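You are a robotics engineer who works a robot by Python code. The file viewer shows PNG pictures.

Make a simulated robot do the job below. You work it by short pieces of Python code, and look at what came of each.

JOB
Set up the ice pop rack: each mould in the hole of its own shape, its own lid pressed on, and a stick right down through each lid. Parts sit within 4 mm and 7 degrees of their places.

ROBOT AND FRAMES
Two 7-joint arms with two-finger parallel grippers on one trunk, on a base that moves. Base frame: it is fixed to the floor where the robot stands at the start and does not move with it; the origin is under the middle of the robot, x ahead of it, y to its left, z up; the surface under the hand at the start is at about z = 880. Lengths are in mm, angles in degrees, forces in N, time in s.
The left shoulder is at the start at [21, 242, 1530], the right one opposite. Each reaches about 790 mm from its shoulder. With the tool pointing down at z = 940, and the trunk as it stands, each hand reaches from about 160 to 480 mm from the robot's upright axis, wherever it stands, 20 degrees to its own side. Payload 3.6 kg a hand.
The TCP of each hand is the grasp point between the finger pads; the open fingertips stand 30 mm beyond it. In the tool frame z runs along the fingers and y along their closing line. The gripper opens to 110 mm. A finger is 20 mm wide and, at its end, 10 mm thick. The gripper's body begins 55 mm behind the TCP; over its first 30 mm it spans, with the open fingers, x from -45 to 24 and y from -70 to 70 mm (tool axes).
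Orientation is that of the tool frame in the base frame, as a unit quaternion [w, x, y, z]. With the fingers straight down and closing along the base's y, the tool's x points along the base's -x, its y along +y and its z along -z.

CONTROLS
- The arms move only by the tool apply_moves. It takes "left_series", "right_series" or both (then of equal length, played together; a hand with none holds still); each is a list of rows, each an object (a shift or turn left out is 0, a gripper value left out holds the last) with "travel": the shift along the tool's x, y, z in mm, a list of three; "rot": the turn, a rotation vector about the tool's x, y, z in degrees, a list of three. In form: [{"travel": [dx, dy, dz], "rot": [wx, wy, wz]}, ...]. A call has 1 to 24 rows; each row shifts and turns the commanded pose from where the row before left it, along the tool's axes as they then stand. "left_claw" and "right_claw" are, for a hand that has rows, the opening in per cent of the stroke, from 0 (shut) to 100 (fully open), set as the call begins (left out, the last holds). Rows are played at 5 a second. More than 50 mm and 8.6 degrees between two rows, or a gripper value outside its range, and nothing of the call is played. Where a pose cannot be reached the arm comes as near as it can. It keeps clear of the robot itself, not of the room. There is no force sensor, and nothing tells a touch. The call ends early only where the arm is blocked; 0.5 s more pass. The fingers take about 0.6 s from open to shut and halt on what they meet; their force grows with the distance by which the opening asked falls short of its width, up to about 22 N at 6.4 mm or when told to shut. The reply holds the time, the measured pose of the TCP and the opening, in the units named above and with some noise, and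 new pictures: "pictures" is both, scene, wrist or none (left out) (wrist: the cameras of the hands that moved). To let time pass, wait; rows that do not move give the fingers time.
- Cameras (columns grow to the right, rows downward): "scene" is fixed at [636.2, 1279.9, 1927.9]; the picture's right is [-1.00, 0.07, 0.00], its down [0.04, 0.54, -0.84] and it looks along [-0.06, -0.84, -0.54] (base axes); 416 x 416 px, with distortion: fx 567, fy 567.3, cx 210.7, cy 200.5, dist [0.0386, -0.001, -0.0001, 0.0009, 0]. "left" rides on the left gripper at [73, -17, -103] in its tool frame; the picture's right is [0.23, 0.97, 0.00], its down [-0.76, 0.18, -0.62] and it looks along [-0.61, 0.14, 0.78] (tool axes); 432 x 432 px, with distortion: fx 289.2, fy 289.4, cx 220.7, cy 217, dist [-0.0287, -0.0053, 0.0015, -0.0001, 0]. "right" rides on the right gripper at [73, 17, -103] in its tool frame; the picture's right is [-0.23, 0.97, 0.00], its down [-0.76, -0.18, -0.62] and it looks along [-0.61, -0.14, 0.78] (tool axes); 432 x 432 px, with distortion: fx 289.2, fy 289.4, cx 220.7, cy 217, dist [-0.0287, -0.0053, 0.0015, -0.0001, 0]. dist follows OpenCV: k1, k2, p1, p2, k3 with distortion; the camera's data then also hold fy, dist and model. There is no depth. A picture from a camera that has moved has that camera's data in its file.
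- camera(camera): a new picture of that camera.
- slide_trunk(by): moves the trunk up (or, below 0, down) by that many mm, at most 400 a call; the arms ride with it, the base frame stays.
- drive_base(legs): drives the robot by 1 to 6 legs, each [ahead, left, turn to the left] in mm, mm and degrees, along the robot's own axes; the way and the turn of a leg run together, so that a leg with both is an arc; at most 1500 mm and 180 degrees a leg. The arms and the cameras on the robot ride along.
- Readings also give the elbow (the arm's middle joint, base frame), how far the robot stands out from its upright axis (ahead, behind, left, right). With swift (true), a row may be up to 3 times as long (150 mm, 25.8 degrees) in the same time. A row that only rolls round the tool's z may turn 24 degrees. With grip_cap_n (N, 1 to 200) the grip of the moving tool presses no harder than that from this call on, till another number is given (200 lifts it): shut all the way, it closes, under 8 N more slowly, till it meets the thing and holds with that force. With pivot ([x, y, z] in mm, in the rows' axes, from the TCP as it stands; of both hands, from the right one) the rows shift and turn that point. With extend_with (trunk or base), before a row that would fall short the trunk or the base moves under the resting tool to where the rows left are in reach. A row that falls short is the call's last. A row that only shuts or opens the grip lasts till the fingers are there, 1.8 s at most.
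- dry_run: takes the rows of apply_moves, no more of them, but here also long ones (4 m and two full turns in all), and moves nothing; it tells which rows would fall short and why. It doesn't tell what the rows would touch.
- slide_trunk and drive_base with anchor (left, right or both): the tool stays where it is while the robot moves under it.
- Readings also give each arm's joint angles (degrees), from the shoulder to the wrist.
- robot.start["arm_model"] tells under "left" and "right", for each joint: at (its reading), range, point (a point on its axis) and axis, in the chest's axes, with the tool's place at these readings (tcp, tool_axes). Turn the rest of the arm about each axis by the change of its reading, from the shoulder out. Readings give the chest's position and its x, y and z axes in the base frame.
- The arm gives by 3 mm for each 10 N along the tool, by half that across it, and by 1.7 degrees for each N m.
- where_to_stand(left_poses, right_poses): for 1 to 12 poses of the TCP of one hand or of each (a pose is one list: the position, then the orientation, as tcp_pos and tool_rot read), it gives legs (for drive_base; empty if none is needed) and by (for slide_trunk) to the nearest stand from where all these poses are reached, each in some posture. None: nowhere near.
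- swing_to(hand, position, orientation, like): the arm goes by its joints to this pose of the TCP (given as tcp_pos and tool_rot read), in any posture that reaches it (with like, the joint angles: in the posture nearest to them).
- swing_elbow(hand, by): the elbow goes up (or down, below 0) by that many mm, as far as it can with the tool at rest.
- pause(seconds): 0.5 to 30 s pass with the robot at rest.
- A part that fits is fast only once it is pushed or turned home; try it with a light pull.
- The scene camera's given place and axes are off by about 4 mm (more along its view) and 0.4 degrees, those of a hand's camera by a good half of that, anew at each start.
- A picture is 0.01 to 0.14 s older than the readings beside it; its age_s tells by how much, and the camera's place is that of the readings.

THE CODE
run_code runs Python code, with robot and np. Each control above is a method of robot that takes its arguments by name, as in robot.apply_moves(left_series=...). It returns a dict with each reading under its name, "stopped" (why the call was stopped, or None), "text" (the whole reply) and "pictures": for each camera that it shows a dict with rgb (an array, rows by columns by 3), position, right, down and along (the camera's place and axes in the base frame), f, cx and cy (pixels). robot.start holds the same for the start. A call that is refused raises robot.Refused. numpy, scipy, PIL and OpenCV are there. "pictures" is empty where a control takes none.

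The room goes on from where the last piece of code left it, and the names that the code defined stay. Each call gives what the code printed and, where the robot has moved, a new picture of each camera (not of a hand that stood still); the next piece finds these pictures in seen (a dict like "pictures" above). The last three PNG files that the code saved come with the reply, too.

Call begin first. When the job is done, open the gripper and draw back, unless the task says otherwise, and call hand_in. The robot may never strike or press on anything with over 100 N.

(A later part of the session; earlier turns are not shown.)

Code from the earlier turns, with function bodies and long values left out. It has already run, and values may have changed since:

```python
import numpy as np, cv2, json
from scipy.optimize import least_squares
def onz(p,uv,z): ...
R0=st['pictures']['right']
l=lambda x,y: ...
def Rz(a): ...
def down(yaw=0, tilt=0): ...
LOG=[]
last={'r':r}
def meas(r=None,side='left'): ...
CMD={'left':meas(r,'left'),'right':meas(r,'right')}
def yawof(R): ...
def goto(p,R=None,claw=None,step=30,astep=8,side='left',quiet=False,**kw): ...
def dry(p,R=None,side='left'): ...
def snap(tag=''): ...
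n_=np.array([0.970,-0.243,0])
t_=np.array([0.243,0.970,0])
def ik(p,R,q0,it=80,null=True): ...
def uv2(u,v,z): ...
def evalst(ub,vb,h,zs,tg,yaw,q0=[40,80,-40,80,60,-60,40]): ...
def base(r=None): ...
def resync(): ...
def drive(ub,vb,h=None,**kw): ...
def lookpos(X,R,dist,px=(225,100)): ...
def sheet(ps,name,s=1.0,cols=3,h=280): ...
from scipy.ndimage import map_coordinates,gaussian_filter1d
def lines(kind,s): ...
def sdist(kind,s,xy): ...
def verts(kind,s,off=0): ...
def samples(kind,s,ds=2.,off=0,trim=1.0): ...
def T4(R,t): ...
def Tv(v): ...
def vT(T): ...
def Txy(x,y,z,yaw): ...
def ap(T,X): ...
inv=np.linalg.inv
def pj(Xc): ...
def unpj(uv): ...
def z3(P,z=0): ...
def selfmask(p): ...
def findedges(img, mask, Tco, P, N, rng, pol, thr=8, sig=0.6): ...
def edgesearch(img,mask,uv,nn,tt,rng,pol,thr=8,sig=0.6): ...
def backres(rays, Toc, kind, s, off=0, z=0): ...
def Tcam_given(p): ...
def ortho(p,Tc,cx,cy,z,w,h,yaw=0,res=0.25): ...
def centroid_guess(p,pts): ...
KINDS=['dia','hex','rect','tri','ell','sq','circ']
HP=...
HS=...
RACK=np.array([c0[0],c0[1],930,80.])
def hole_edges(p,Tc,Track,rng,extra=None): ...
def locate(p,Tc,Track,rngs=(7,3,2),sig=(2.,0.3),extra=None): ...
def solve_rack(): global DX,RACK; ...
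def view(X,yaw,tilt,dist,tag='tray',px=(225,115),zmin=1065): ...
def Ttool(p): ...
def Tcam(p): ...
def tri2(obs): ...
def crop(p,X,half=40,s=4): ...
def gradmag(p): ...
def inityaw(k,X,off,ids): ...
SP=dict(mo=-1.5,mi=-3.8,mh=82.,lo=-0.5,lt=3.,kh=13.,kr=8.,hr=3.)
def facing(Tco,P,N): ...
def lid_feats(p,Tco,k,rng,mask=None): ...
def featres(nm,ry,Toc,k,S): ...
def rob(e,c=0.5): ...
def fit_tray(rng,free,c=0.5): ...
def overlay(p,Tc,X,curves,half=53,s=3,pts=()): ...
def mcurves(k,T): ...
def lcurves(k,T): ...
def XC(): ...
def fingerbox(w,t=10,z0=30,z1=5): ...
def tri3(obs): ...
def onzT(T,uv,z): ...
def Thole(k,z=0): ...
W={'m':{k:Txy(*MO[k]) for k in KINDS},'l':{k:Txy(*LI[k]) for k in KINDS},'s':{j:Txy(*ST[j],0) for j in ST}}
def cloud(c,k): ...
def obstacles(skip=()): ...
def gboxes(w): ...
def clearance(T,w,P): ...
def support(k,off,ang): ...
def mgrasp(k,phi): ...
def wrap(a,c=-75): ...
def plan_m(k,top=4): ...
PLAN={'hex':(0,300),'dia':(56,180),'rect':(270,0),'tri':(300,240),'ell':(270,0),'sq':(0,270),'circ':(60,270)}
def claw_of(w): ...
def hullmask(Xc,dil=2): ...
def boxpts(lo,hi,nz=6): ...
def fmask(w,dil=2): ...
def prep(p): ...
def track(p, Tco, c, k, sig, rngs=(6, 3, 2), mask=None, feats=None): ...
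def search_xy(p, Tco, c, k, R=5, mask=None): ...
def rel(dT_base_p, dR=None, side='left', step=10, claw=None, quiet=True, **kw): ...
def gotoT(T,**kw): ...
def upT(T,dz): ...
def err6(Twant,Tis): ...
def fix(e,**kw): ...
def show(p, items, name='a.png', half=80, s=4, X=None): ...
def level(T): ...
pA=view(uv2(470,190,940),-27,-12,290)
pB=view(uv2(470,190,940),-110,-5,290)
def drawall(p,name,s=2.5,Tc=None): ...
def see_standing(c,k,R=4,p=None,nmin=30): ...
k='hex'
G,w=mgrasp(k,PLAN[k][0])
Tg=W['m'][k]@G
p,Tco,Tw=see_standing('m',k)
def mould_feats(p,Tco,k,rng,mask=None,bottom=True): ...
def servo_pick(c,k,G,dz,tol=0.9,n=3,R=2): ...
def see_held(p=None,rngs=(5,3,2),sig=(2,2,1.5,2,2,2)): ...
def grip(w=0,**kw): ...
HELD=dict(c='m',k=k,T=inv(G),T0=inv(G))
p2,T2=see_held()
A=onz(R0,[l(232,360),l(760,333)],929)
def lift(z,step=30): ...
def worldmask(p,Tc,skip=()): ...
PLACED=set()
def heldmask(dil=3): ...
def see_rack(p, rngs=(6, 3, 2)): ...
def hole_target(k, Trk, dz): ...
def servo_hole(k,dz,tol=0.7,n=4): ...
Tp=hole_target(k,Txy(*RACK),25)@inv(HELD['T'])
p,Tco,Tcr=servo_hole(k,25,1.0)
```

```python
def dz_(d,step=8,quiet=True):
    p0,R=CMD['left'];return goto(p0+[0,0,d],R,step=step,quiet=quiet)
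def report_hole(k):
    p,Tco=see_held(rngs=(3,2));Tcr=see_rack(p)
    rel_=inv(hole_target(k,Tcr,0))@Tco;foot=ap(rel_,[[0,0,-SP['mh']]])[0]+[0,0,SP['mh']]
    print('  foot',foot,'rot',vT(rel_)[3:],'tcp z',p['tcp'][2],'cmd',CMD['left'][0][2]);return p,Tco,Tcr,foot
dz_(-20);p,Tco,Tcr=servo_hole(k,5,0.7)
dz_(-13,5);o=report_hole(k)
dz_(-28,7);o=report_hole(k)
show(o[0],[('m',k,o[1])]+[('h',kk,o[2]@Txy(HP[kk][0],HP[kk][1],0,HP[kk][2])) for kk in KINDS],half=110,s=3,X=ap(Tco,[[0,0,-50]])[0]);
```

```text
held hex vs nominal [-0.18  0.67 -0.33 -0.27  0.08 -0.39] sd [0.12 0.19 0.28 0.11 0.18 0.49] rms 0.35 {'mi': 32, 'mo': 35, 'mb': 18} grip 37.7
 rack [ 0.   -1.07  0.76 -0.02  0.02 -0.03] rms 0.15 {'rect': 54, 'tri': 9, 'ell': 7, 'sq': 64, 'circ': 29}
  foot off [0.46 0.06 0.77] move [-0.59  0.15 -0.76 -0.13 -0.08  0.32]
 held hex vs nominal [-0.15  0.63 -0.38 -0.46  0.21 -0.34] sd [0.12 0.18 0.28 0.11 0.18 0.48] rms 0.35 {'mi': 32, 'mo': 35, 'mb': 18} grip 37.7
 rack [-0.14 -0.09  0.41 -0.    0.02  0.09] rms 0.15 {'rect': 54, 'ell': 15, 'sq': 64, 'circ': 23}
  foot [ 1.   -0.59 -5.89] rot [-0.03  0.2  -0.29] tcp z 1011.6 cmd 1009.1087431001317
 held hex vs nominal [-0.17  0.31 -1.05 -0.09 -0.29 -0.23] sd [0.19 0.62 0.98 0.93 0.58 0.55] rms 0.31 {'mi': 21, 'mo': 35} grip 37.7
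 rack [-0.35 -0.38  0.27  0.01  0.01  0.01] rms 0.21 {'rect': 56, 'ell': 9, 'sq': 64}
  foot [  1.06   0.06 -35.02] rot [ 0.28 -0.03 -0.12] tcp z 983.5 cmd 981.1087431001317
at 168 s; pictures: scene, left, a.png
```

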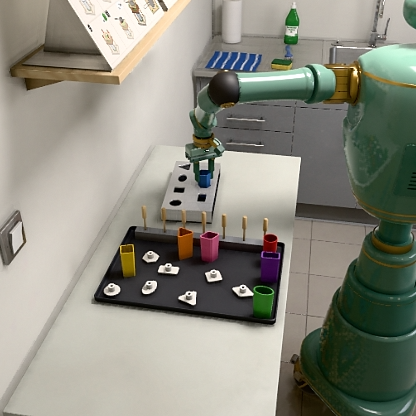

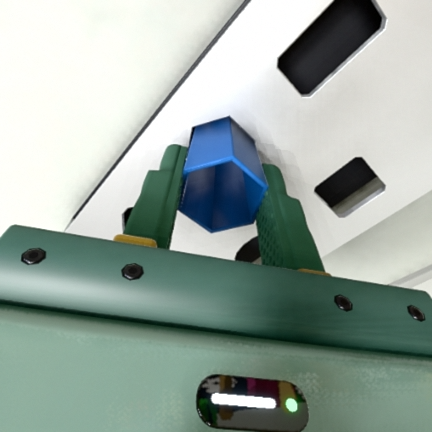

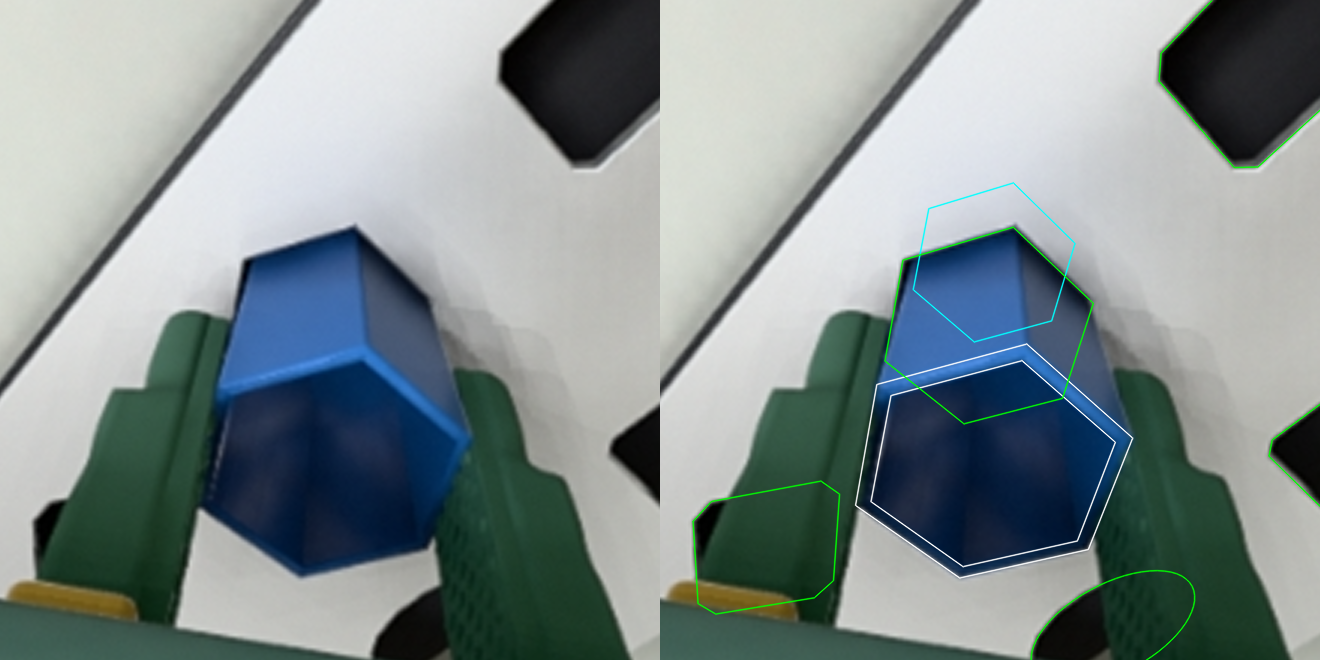

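```python
rel(-(Tcam(o[0])@hole_target(k,o[2],0))[:3,:3]@np.r_[o[3][:2],0]*0.8)
HT=HELD['T'].copy()
def report_in(k):
    p=snap('in');fe=lambda p,T,k,rng,mask:mould_feats(p,T,k,rng,mask,False)
    Tco,i=track(p,inv(XC())@HELD['T'],'m',k,[0.3,0.3,2,0.1,0.1,0.01 if k=='circ' else 0.5],(3,2),feats=fe);Tcr=see_rack(p,(3,2))
    rel_=inv(hole_target(k,Tcr,0))@Tco;print('  rim rel',vT(rel_),'slip',vT(inv(HELD['T'])@XC()@Tco)[2].round(2),'tcp-cmd %.1f'%(Ttool(p)[2,3]-CMD['left'][0][2]));return p,Tco,Tcr,rel_[2,3]
for j in range(5):
    dz_(-2.5,2.5);o=report_in(k)
```

```text
rack [ 1.04 -0.01  0.44  0.03  0.   -0.05] rms 0.17 {'rect': 56, 'ell': 8, 'sq': 64}
  rim rel [  0.09  -0.83 -37.23   0.41  -0.28  -0.15] slip -0.09 tcp-cmd 2.7
 rack [ 0.82  0.37  0.54  0.02 -0.   -0.06] rms 0.15 {'rect': 56, 'ell': 7, 'sq': 64}
  rim rel [  0.1   -0.77 -39.61   0.26  -0.02  -0.02] slip -0.08 tcp-cmd 2.9
 rack [0.48 0.59 0.2  0.02 0.02 0.06] rms 0.17 {'rect': 56, 'ell': 7, 'sq': 64}
  rim rel [  0.03  -0.69 -39.97   0.15  -0.11  -0.04] slip -0.11 tcp-cmd 4.7
 rack [ 0.26  0.27 -0.14  0.02  0.04 -0.04] rms 0.16 {'rect': 56, 'ell': 7, 'sq': 64}
  rim rel [ -0.29  -0.44 -40.06  -0.07  -0.33  -0.04] slip -0.11 tcp-cmd 6.8
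 rack [ 0.25  0.24 -0.14  0.02  0.03 -0.03] rms 0.17 {'rect': 56, 'ell': 7, 'sq': 64}
  rim rel [ -0.24  -0.47 -40.08  -0.08  -0.3   -0.06] slip -0.13 tcp-cmd 9.3
at 173 s; pictures: scene, left
```

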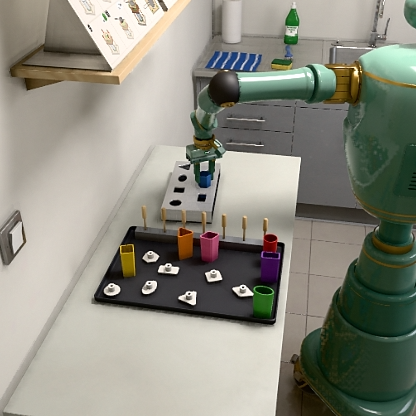

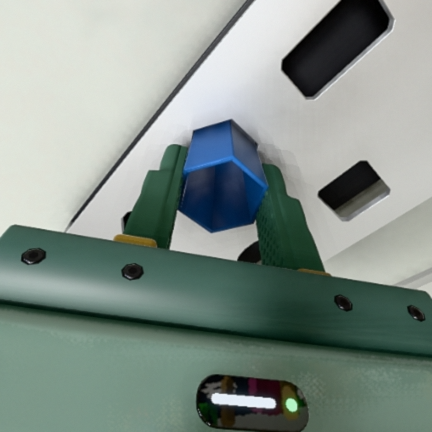

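```python
SEAT=-40.
def release_m(k,w):
    global HELD
    grip(w+14);HELD={};PLACED.add(k);W['m'][k]=hole_target(k,Txy(*RACK),SEAT)
    dz_(45,15)
    p=snap('placed');Tc=Tcam(p);fe=lambda p,T,k,rng,mask:mould_feats(p,T,k,rng,mask,False)
    try: Tcr=see_rack(p)
    except RuntimeError: Tcr=inv(Tc)@Txy(*RACK)
    T0=hole_target(k,Tcr,SEAT);Tco,i=track(p,T0,'m',k,[2,2,2,1,1,0.01 if k=='circ' else 3],(3,2),feats=fe)
    print(' placed',k,vT(inv(T0)@Tco),'rms %.2f'%i['rms'],i['n']);return p,Tco
dz_(6,3);p,Tco=release_m(k,w)
show(p,[('m',k,Tco)]);
```

```text
grip 52.8 
 rack [ 0.37 -0.24  0.18 -0.    0.05 -0.1 ] rms 0.15 {'dia': 20, 'rect': 56, 'tri': 7, 'ell': 36, 'sq': 64, 'circ': 29}
 placed hex [-0.02 -0.52  0.22 -0.27 -0.19  0.02] rms 0.29 {'mi': 48, 'mo': 66}
at 176 s; pictures: scene, left, a.png
```

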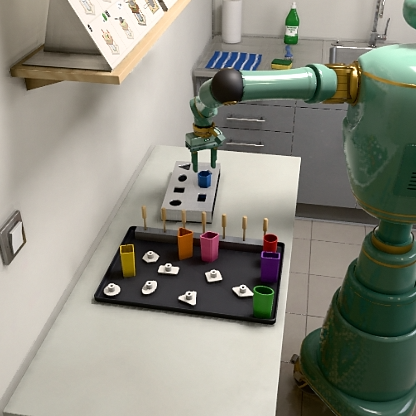

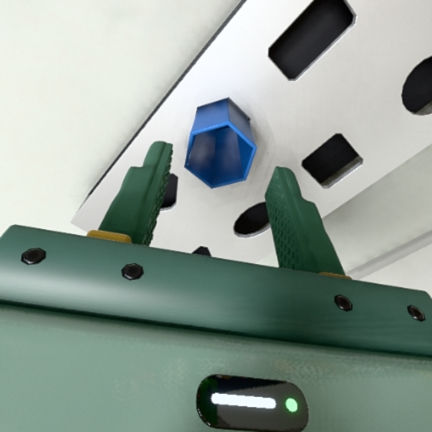

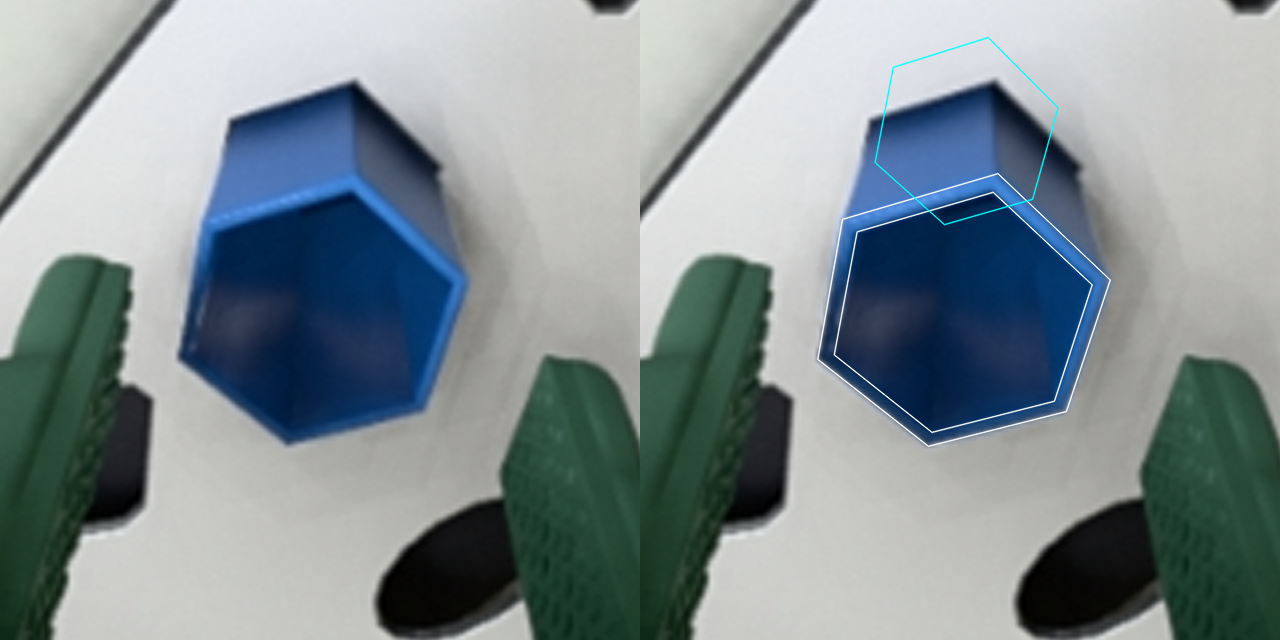

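```python
def stand_for(X,dv=35):
    u,v=X@n_,X@t_;ub=float(np.clip(u-630,-270,-15));vb=v+dv;b=base()
    if abs(b[0]-ub)>40 or abs(b[1]-vb)>70 or (ub>-20 and b[0]<-30):
        assert meas()[0][2]>1085
        drive(ub,vb,-93 if abs(b[2]+93)>4 else None)
def over(T,z=1120,claw=None):
    Th=upT(T,z-T[2,3]);R=Th[:3,:3];y0=wrap(yawof(CMD['left'][1]));y1=wrap(yawof(R))
    if abs(y1-y0)>150: goto((CMD['left'][0]+Th[:3,3])/2,down((y0+y1)/2),quiet=True)
    d=dry(Th[:3,3],R);assert 'every row' in d,d
    gotoT(Th,claw=claw)
def pick_m(k):
    global HELD
    G,w=mgrasp(k,PLAN[k][0]);Tg=W['m'][k]@G
    c=clearance(Tg,w+18,obstacles([('m',k)]));print('clearance',c);assert c>6
    lift(1120);stand_for(Tg[:3,3]);over(Tg,1110,claw_of(w+18));gotoT(upT(Tg,50))
    d=dry(Tg[:3,3]);assert 'every row' in d,d
    servo_pick('m',k,G,50,1.5,R=4)
    gotoT(Tg,step=15);servo_pick('m',k,G,0)
    grip(0,grip_cap_n=18);HELD=dict(c='m',k=k,T=inv(G),T0=inv(G),w=w);del W['m'][k]
    dz_(25,10);p,T=see_held();show(p,[('m',k,T)],half=100,s=3,X=ap(T,[[0,0,-25]])[0])
def hover_m(k):
    lift(1120);Tp=hole_target(k,Txy(*RACK),25)@inv(HELD['T'])
    stand_for(Tp[:3,3],50);over(Tp);gotoT(Tp)
    p,Tco,Tcr=servo_hole(k,25,1.2)
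    dz_(-20);p,Tco,Tcr=servo_hole(k,5,0.7)
    show(p,[('m',k,Tco)]+[('h',kk,Tcr@Txy(HP[kk][0],HP[kk][1],0,HP[kk][2])) for kk in KINDS],half=110,s=3,X=ap(Tco,[[0,0,-70]])[0],name='b.png')
def insert_m(k):
    z0=Ttool(LOG[-1])[2,3]-CMD['left'][0][2]
    dz_(-13,5);p=snap('in');d=Ttool(p)[2,3]-CMD['left'][0][2]-z0;print(' lag',d);assert d<3
    dz_(-27,7);p=snap('in');d=Ttool(p)[2,3]-CMD['left'][0][2]-z0;print(' lag',d);assert d<3
    zt=RACK[2]+SP['mh']+SEAT+inv(HELD['T'])[2,3]
    dz_(zt-Ttool(p)[2,3]-1.5,3);p=snap('in');print(' z vs seat',Ttool(p)[2,3]-zt)
    p,Tco=release_m(k,HELD['w']);show(p,[('m',k,Tco)],name='c.png')
pick_m('tri');hover_m('tri')
```

```text
clearance 22.948479412933246
base [-31.5 162.2 -92.7] tcp [604.0, -39.5, 1121.4] 
t181.6 pos [ 616.5  -22.2 1109.8] yaw -36.1 err [-0.74  2.4  -0.2 ] [-0.04  0.25  0.11] grip 59.1 q [63.9, 124.0, -85.6, 110.5, 120.9, -78.3, 64.0] elb [535.3, 229.8, 1410.4] 
t182.7 pos [ 614.7  -21.5 1026.2] yaw -36.1 err [-2.54  3.1   1.39] [0.11 0.33 0.11] grip 59.1 q [65.5, 116.8, -99.9, 106.8, 110.0, -63.2, 61.6] elb [548.3, 207.6, 1383.0] 
 seen m tri [614.41 -29.06 968.83] yaw 113.8 shift [-0.01 -0.6  -0.97 -0.03 -0.06 -0.01] rms 0.24 {'mi': 60, 'mo': 69, 'mb': 20}
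  pick err [ 2.63 -3.87 -3.2  -0.01 -0.14  0.07]
 seen m tri [615.45 -29.01 968.67] yaw 113.9 shift [ 1.03 -0.55 -1.14 -0.01 -0.05  0.08] rms 0.23 {'mi': 60, 'mo': 69, 'mb': 20}
  pick err [ 0.01  1.71  0.8  -0.09 -0.14  0.06]
 seen m tri [614.04 -29.74 968.22] yaw 113.8 shift [-0.37 -1.28 -1.59 -0.04 -0.06  0.06] rms 0.23 {'mi': 60, 'mo': 69, 'mb': 20}
  pick err [0.03 0.26 0.51 0.02 0.15 0.12]
t186.6 pos [618.4 -26.4 971.7] yaw -36.1 err [ 1.16 -1.8  -3.11] [ 0.   -0.36  0.11] grip 59.1 q [67.0, 109.4, -109.6, 100.5, 105.0, -53.0, 59.8] elb [559.4, 173.8, 1364.1] 
 seen m tri [614.71 -28.89 968.19] yaw 114.0 shift [ 0.29 -0.43 -1.61 -0.   -0.07  0.23] rms 0.28 {'mi': 60, 'mo': 66, 'mb': 20}
  pick err [-1.92  0.65  1.38 -0.02  0.33  0.15]
 seen m tri [615.39 -29.19 968.48] yaw 113.9 shift [ 0.97 -0.73 -1.33  0.04 -0.06  0.16] rms 0.30 {'mi': 60, 'mo': 67, 'mb': 20}
  pick err [-0.32 -0.3  -0.64  0.2  -0.03 -0.19]
 grip 41.0 
 held tri vs nominal [ 0.02  0.39 -1.06 -0.92  0.02  0.7 ] sd [0.16 0.28 0.4  0.29 0.1  0.26] rms 0.22 {'mi': 34, 'mo': 37, 'mb': 20} grip 40.9
base [  -6.9 -257.9  -91.8] tcp [536.6, -428.1, 1118.0] 
t198.9 pos [ 602.6 -476.7 1119.5] yaw -100.7 err [ 1.83 -0.86 -0.5 ] [ 0.02 -0.02 -0.06] grip 40.9 q [76.2, 111.0, -87.1, 88.3, 124.9, -94.0, -3.6] elb [475.6, -222.5, 1365.1] 
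t200.1 pos [ 602.2 -478.  1044.2] yaw -100.4 err [ 1.43 -2.16  1.26] [-0.07 -0.1   0.27] grip 40.9 q [74.9, 106.4, -99.4, 84.8, 120.0, -76.7, -10.7] elb [480.1, -245.4, 1355.2] 
 held tri vs nominal [-0.12  0.17 -1.47 -0.55 -0.08  0.37] sd [0.17 0.27 0.4  0.29 0.1  0.29] rms 0.31 {'mi': 35, 'mo': 33, 'mb': 20} grip 40.9
 rack [-0.95  0.08  0.2   0.05  0.    0.13] rms 0.22 {'dia': 49, 'tri': 27, 'ell': 28}
  foot off [0.42 0.18 1.58] move [-0.57  0.17 -1.57 -0.21 -0.1   0.25]
 held tri vs nominal [-0.15  0.07 -1.62 -0.53 -0.1   0.39] sd [0.18 0.28 0.41 0.3  0.1  0.28] rms 0.29 {'mi': 35, 'mo': 33, 'mb': 20} grip 40.9
 rack [-0.53 -0.11 -0.2   0.02  0.    0.05] rms 0.21 {'dia': 50, 'ell': 28}
  foot off [ 0.57  0.81 -0.36] move [-0.77 -0.39  0.38 -0.26 -0.12  0.14]
 held tri vs nominal [-0.17  0.07 -1.63 -0.53 -0.08  0.34] sd [0.18 0.28 0.41 0.3  0.1  0.28] rms 0.28 {'mi': 35, 'mo': 32, 'mb': 20} grip 40.9
 rack [-0.33 -0.1  -0.29  0.02  0.    0.07] rms 0.22 {'dia': 50, 'ell': 28}
  foot off [-0.36  0.55 -0.05] move [-0.01 -0.14  0.08 -0.25 -0.24  0.24]
at 203 s; pictures: scene, right, left, a.png, b.png
```

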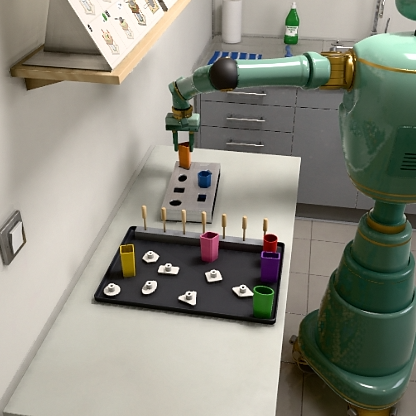

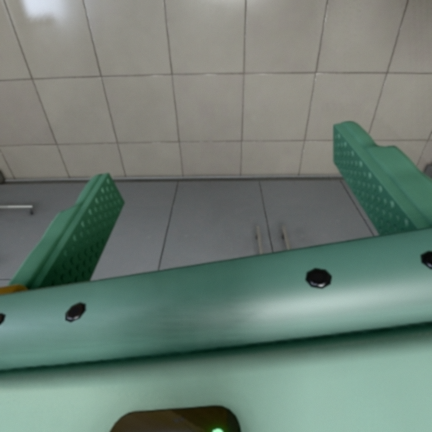

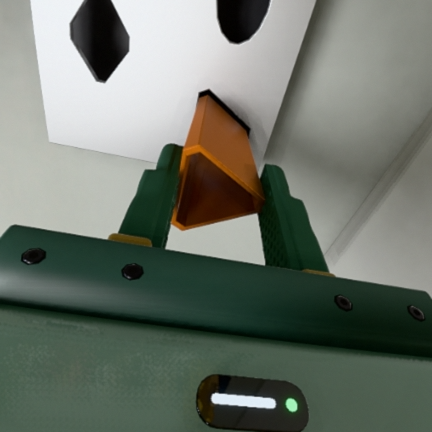

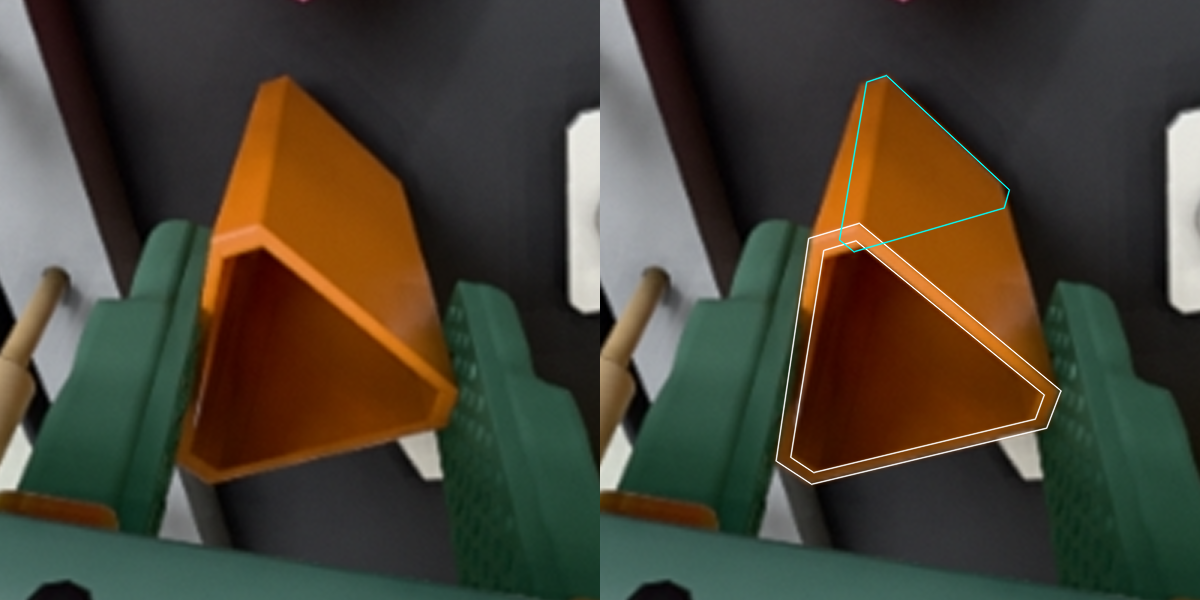

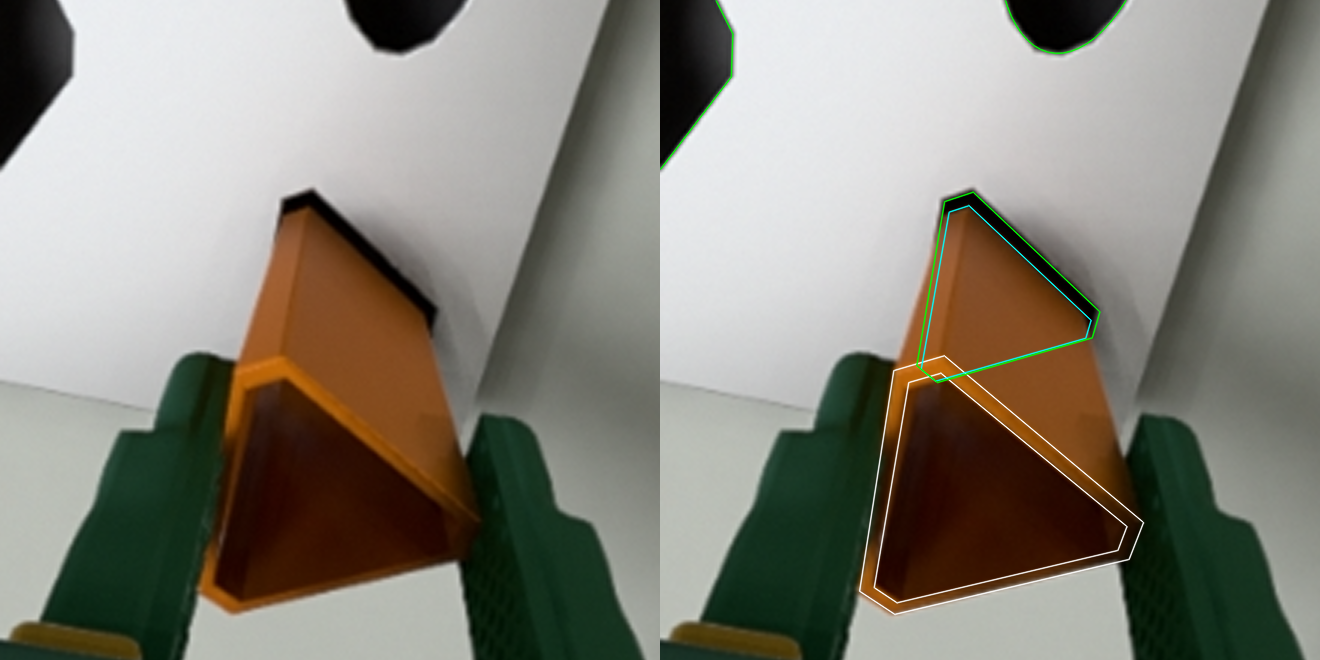

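```python
def stand_for(X,dv=35):
    u,v=X@n_,X@t_;ub=float(np.clip(u-630,-270,-22));vb=v+dv;b=base()
    if abs(b[0]-ub)>40 or abs(b[1]-vb)>70:
        assert meas()[0][2]>1085
        drive(ub,vb,-93 if abs(b[2]+93)>4 else None)
insert_m('tri')
pick_m('dia');hover_m('dia')
```

```text
lag 0.3527750657344768
 lag 0.4254627584790569
 z vs seat -0.7013081157167562
 grip 54.8 
 rack [-1.62 -0.02  0.23  0.03  0.01  0.08] rms 0.22 {'dia': 50, 'ell': 28}
 placed tri [ 0.49  1.17 -0.25  0.05 -0.38  0.23] rms 0.33 {'mi': 60, 'mo': 69}
clearance 20.185682691172854
base [-106.7  163.6  -91.5] tcp [614.0, -33.6, 1119.8] 
t216.6 pos [ 543.2   -9.4 1110.8] yaw -25.7 err [ 0.26 -0.32  0.8 ] [ 0.17 -0.27  0.02] grip 51.9 q [61.6, 120.7, -82.6, 109.8, 120.5, -78.6, 76.3] elb [468.3, 247.0, 1413.5] 
t217.7 pos [ 543.6   -8.6 1025.1] yaw -26.0 err [0.66 0.48 0.54] [ 0.28 -0.3  -0.34] grip 51.9 q [62.6, 112.9, -96.9, 105.1, 109.8, -63.0, 73.0] elb [479.2, 218.1, 1381.3] 
 seen m dia [541.55  -9.55 968.74] yaw 8.1 shift [-1.4  -0.47 -0.82  0.02  0.04 -0.18] rms 0.19 {'mi': 58, 'mo': 64, 'mb': 16}
  pick err [-1.78 -0.59 -1.06 -0.15  0.07  0.17]
 seen m dia [541.55  -9.34 968.91] yaw 8.2 shift [-1.39 -0.26 -0.64 -0.06 -0.01 -0.14] rms 0.18 {'mi': 58, 'mo': 64, 'mb': 16}
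  pick err [ 0.36  0.41  0.2  -0.04  0.11 -0.35]
t220.5 pos [541.  -11.4 972.8] yaw -25.5 err [-1.94 -2.32 -1.76] [ 0.09 -0.14  0.14] grip 51.9 q [65.8, 105.9, -108.2, 99.9, 104.1, -53.2, 72.8] elb [491.2, 189.5, 1362.2] 
 seen m dia [542.   -10.2  969.73] yaw 8.0 shift [-0.94 -1.12  0.17 -0.04 -0.02 -0.35] rms 0.25 {'mi': 56, 'mo': 58, 'mb': 16}
  pick err [ 0.96  0.62  1.25 -0.13  0.13 -0.49]
 seen m dia [541.8  -10.13 968.29] yaw 8.0 shift [-1.14 -1.05 -1.27 -0.05  0.04 -0.29] rms 0.24 {'mi': 58, 'mo': 61, 'mb': 16}
  pick err [-0.6  -0.18 -0.13  0.27 -0.48  0.09]
 grip 33.7 
 held dia vs nominal [-1.08  0.49  0.11  0.11 -0.42  0.37] sd [0.29 0.15 0.33 0.22 0.33 0.36] rms 0.27 {'mi': 31, 'mo': 28, 'mb': 16} grip 33.6
base [ -21.  -222.9  -92.2] tcp [525.0, -412.2, 1122.1] 
t234.7 pos [ 524.2 -425.2 1118.8] yaw -134.4 err [ 0.99 -1.58 -1.2 ] [-0.07 -0.    0.17] grip 33.6 q [80.9, 118.3, -89.2, 108.7, 120.9, -95.3, -23.3] elb [457.3, -146.7, 1360.4] 
t235.8 pos [ 523.1 -423.5 1040.3] yaw -134.5 err [-0.11  0.12 -1.53] [-0.07 -0.    0.06] grip 33.6 q [83.0, 114.5, -104.2, 105.7, 110.1, -79.5, -28.5] elb [463.9, -167.6, 1344.2] 
 held dia vs nominal [-0.56  0.32 -0.75  0.03 -0.08 -0.04] sd [0.41 0.17 0.42 0.24 0.39 0.48] rms 0.32 {'mi': 29, 'mo': 16, 'mb': 15} grip 33.6
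 rack [ 0.46 -0.22  0.87 -0.02  0.01  0.06] rms 0.14 {'dia': 19, 'ell': 37}
  foot off [-0.72  1.02 -0.32] move [ 0.8  -0.37  0.32 -0.42  0.05  0.37]
 held dia vs nominal [-0.34  0.36 -0.9  -0.07  0.09 -0.2 ] sd [0.39 0.17 0.41 0.25 0.37 0.46] rms 0.31 {'mi': 29, 'mo': 16, 'mb': 16} grip 33.6
 rack [-0.05 -0.25 -0.03 -0.01  0.    0.01] rms 0.13 {'dia': 19, 'ell': 37}
  foot off [ 0.26  0.09 -1.12] move [-0.49  0.01  1.12 -0.07 -0.15  0.6 ]
 held dia vs nominal [-0.68  0.3  -0.71  0.06 -0.21  0.08] sd [0.28 0.17 0.38 0.23 0.31 0.4 ] rms 0.29 {'mi': 26, 'mo': 16, 'mb': 16} grip 33.6
 rack [-0.66 -0.04  0.4  -0.01  0.01  0.17] rms 0.17 {'ell': 37}
  foot off [ 0.5  -0.34 -1.69] move [-0.43  0.05  1.69  0.19  0.04  0.42]
at 239 s; pictures: scene, right, left, c.png, a.png, b.png
```

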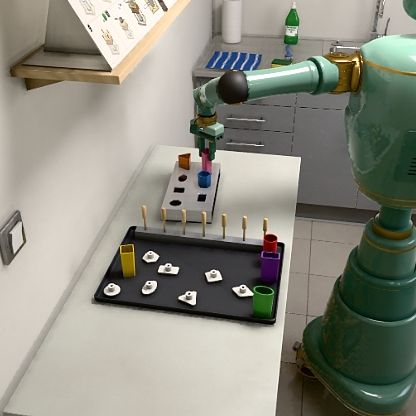

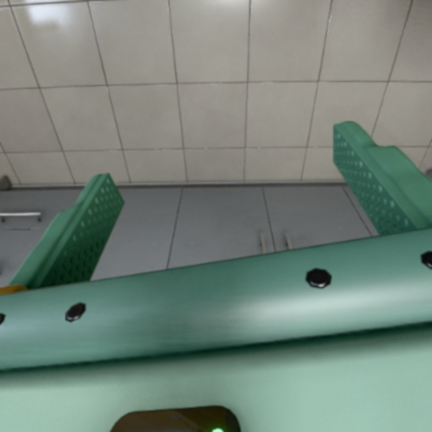

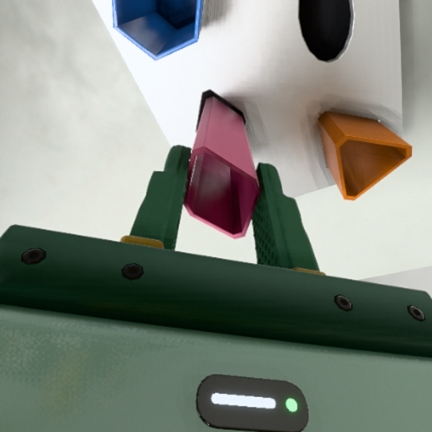

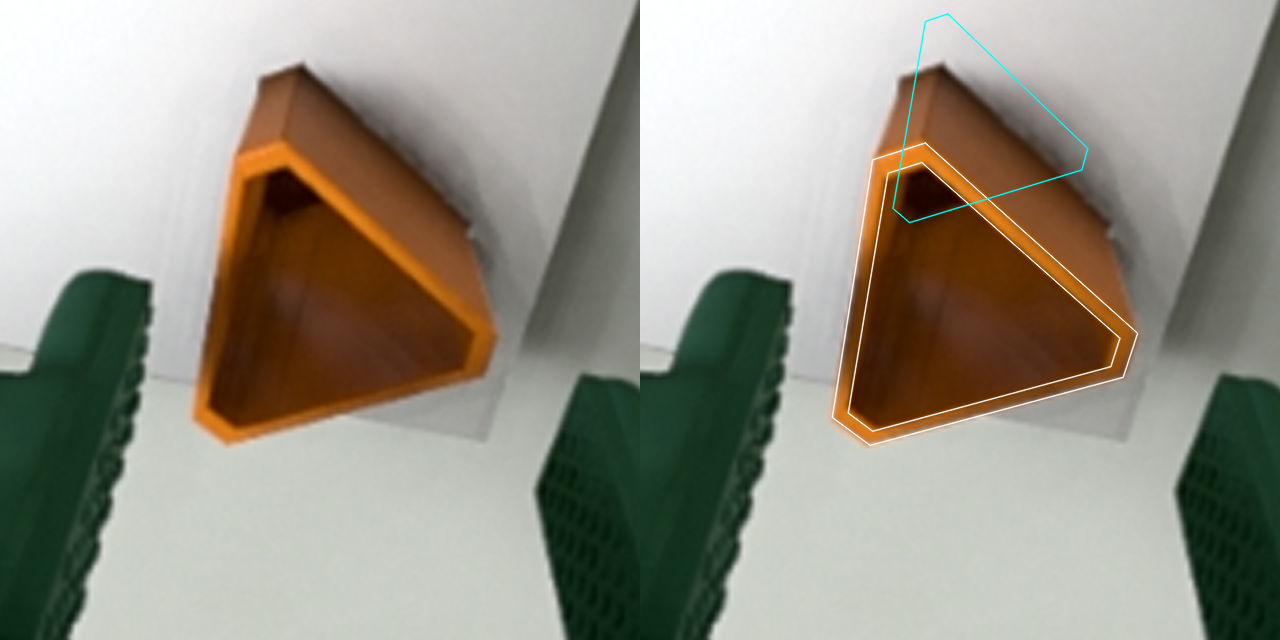

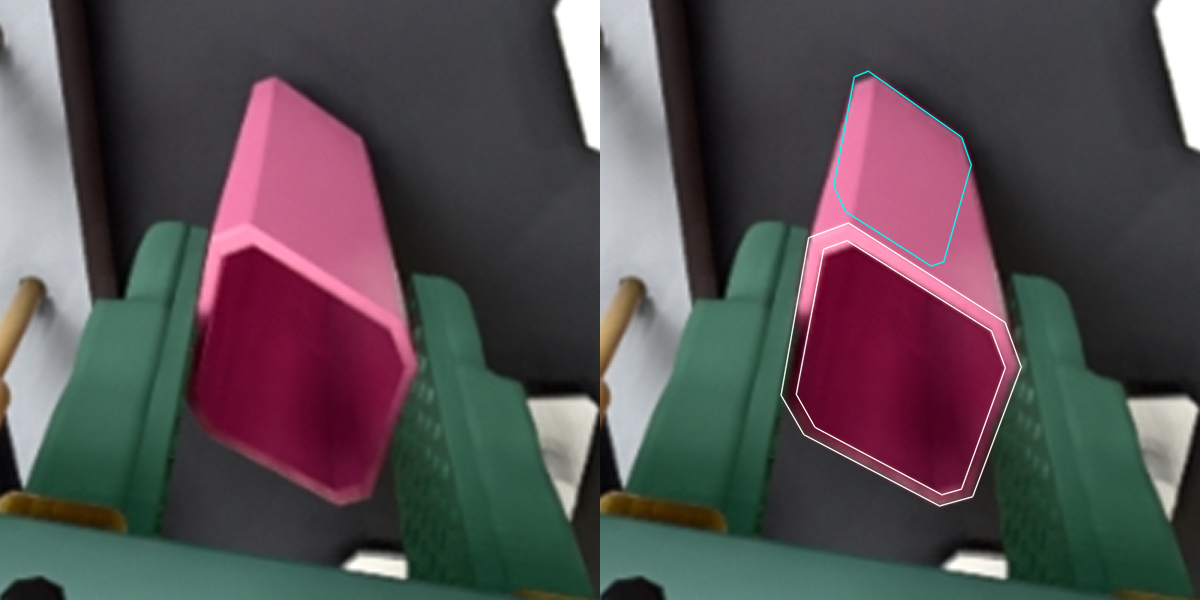

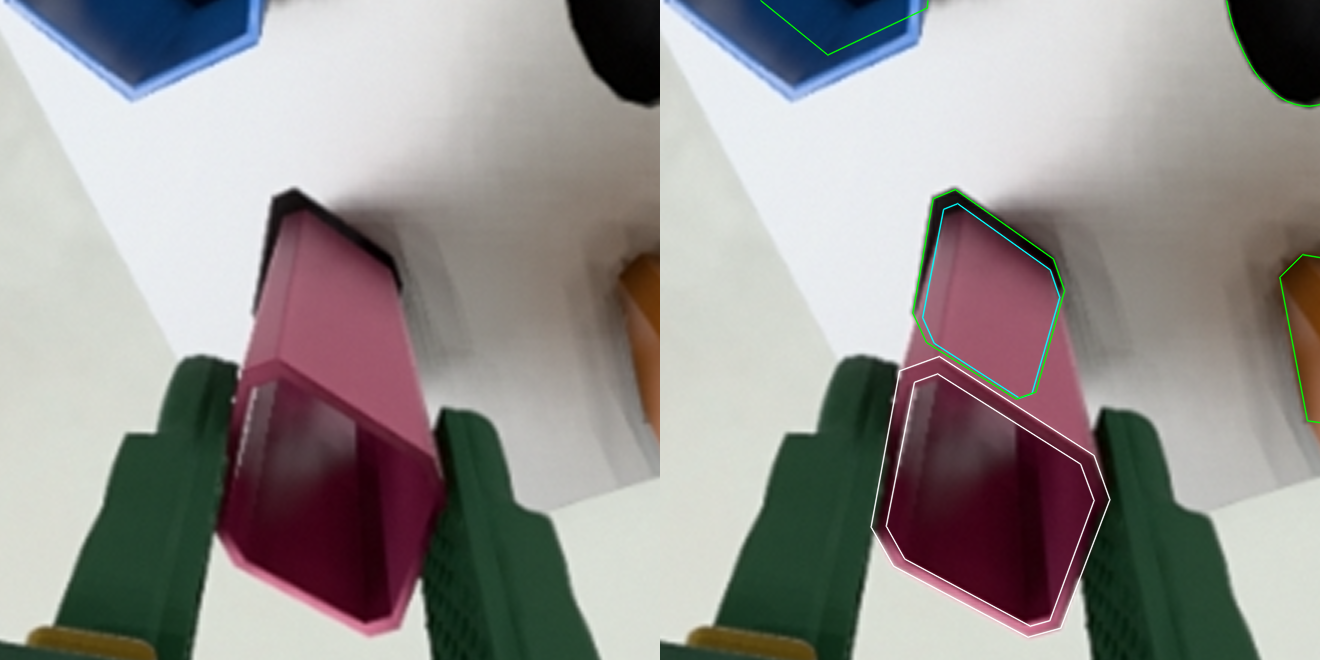

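```python
def see_rack(p,rngs=(5,3,2),nmin=8):
    prep(p);Tc=Tcam(p);wm=p['mask']|worldmask(p,Tc);mk=wm|heldmask();T0=inv(Tc)@Txy(*RACK);v=np.zeros(6);sig=np.array([1.5,1.5,0.8,0.1,0.1,0.25])
    ks=[k for k in KINDS if k not in PLACED];TH={k:Txy(HP[k][0],HP[k][1],0,HP[k][2]) for k in ks};hm=heldmask(0);w=p['f3'].min(2)
    for rng in rngs:
        E={}
        for k in ks:
            P,N=samples(k,HS[k],2.);own=HELD and HELD['k']==k
            uv,ok,n=findedges(p['g'],wm if own else mk,T0@Tv(v)@TH[k],z3(P),z3(N),rng,1,12)
            if own:
                q=uv-n*1.5;ok&=(map_coordinates(hm,[q[:,1],q[:,0]],order=0)==0)&(map_coordinates(p['f3'].max(2),[q[:,1],q[:,0]],order=1)<90)
            if ok.sum()>3: E[k]=unpj(uv[ok])
        def f(v): return np.concatenate([rob(backres(E[k],inv(T0@Tv(v)@TH[k]),k,HS[k]),max(0.5,rng/4)) for k in E]+[v/sig])
        o=least_squares(f,v);v=o.x
    rms=np.sqrt(np.mean(o.fun[:-6]**2))*0.6 if E else 9
    print(' rack',v,'rms %.2f'%rms,{k:len(e) for k,e in E.items()})
    if not(sum(len(e) for e in E.values())>=nmin and rms<0.6): raise RuntimeError('rack fit')
    return T0@Tv(v)
insert_m('dia')
pick_m('ell');hover_m('ell')
```

```text
lag 0.05618124994998652
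 lag 0.336821939946617
 z vs seat 0.261449906892949
 grip 47.8 
 rack [ 0.52 -0.07  0.44 -0.01  0.01  0.09] rms 0.18 {'ell': 38}
 placed dia [ 0.54  0.45  0.14 -0.56  0.04 -0.23] rms 0.31 {'mi': 58, 'mo': 59}
clearance 62.50350406744082
base [-271.2  360.   -92.5] tcp [424.2, 198.7, 1120.3] 
t254.1 pos [ 426.8  226.2 1110.3] yaw -22.6 err [ 1.64 -1.47  0.3 ] [0.   0.   0.22] grip 47.8 q [61.2, 124.2, -83.3, 111.1, 121.6, -77.3, 77.8] elb [342.9, 478.8, 1416.2] 
t255.2 pos [ 425.1  227.9 1024.8] yaw -22.7 err [-0.06  0.23  0.77] [-0.11  0.02  0.09] grip 47.8 q [63.2, 116.4, -98.2, 107.3, 109.9, -62.1, 75.6] elb [361.8, 452.9, 1386.0] 
 seen m ell [424.65 229.57 966.84] yaw 158.6 shift [-0.52  1.9  -2.19 -0.17 -0.19  1.4 ] rms 0.36 {'mi': 57, 'mo': 64, 'mb': 20}
  pick err [ 0.79  1.37 -2.98 -0.1  -0.08  1.4 ]
 seen m ell [425.12 228.92 966.11] yaw 158.7 shift [-0.04  1.25 -2.92 -0.21 -0.21  1.53] rms 0.35 {'mi': 57, 'mo': 64, 'mb': 20}
  pick err [-0.58  0.71  0.75 -0.05 -0.01 -0.01]
t258.0 pos [427.1 228.5 970.4] yaw -21.3 err [ 1.94  0.83 -3.63] [0.  0.  1.5] grip 47.8 q [63.4, 110.2, -106.7, 101.9, 105.6, -52.0, 74.6] elb [372.4, 423.7, 1362.9] 
 seen m ell [424.39 228.3  966.62] yaw 158.4 shift [-0.78  0.63 -2.41 -0.25 -0.05  1.24] rms 0.44 {'mi': 54, 'mo': 57, 'mb': 21}
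  pick err [-2.45  0.65  1.66  0.06 -0.13 -0.23]
 seen m ell [425.31 228.39 967.16] yaw 158.6 shift [ 0.15  0.72 -1.87 -0.3  -0.05  1.39] rms 0.43 {'mi': 55, 'mo': 57, 'mb': 21}
  pick err [ 0.57  0.56 -0.09  0.09 -0.1  -0.1 ]
 grip 30.2 
 held ell vs nominal [-0.34 -0.16 -0.8   0.25  0.32 -0.51] sd [0.19 0.08 0.25 0.14 0.14 0.39] rms 0.41 {'mi': 38, 'mo': 34, 'mb': 21} grip 30.1
base [ -33.4 -215.4  -94.5] tcp [506.5, -406.8, 1119.6] 
t272.5 pos [ 610.1 -397.1 1118.5] yaw -99.4 err [ 1.26  0.67 -1.5 ] [ 0.24 -0.31 -0.  ] grip 30.1 q [77.1, 118.3, -89.9, 86.8, 124.8, -91.8, -9.9] elb [449.5, -161.7, 1372.9] 
t273.6 pos [ 608.3 -398.  1043.2] yaw -99.2 err [-0.54 -0.23  0.45] [ 0.01 -0.21  0.23] grip 30.1 q [82.5, 113.9, -106.4, 83.7, 118.4, -76.8, -15.1] elb [459.5, -182.3, 1351.3] 
 held ell vs nominal [-1.02 -0.1  -1.02  0.22 -0.13  0.62] sd [0.21 0.11 0.33 0.14 0.14 0.42] rms 0.45 {'mi': 37, 'mo': 25, 'mb': 21} grip 30.1
 rack [-0.53 -0.82  0.01 -0.   -0.01 -0.12] rms 0.15 {'ell': 31, 'sq': 30}
  foot off [-1.13 -0.26  0.53] move [ 1.51  1.09 -0.53 -0.53  0.23 -1.34]
 held ell vs nominal [-1.11 -0.02 -1.09  0.24 -0.14  0.35] sd [0.21 0.1  0.32 0.14 0.14 0.4 ] rms 0.44 {'mi': 37, 'mo': 25, 'mb': 21} grip 30.1
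 rack [-0.92 -0.59 -0.54  0.   -0.01 -0.03] rms 0.17 {'ell': 30, 'sq': 30}
  foot off [-0.71  0.75 -0.8 ] move [ 0.27 -0.62  0.8  -0.08 -0.28  0.46]
 held ell vs nominal [-0.99  0.09 -0.74  0.39 -0.    0.07] sd [0.21 0.1  0.32 0.14 0.14 0.42] rms 0.46 {'mi': 36, 'mo': 25, 'mb': 18} grip 30.1
 rack [-0.53 -1.26 -0.43  0.   -0.02 -0.15] rms 0.28 {'ell': 26, 'sq': 32}
  foot off [0.17 2.17 0.6 ] move [-0.88 -2.3  -0.6   0.09 -0.45  0.63]
 held ell vs nominal [-0.91  0.12 -0.54  0.31 -0.19 -0.09] sd [0.2  0.1  0.3  0.14 0.14 0.4 ] rms 0.45 {'mi': 36, 'mo': 25, 'mb': 21} grip 30.1
 rack [ 0.02 -0.24 -0.63  0.   -0.02 -0.1 ] rms 0.24 {'ell': 26, 'sq': 30}
  foot off [-0.11  0.3  -1.33] move [ 0.44 -0.13  1.33 -0.11  0.22  0.3 ]
at 277 s; pictures: scene, right, left, c.png, a.png, b.png
```

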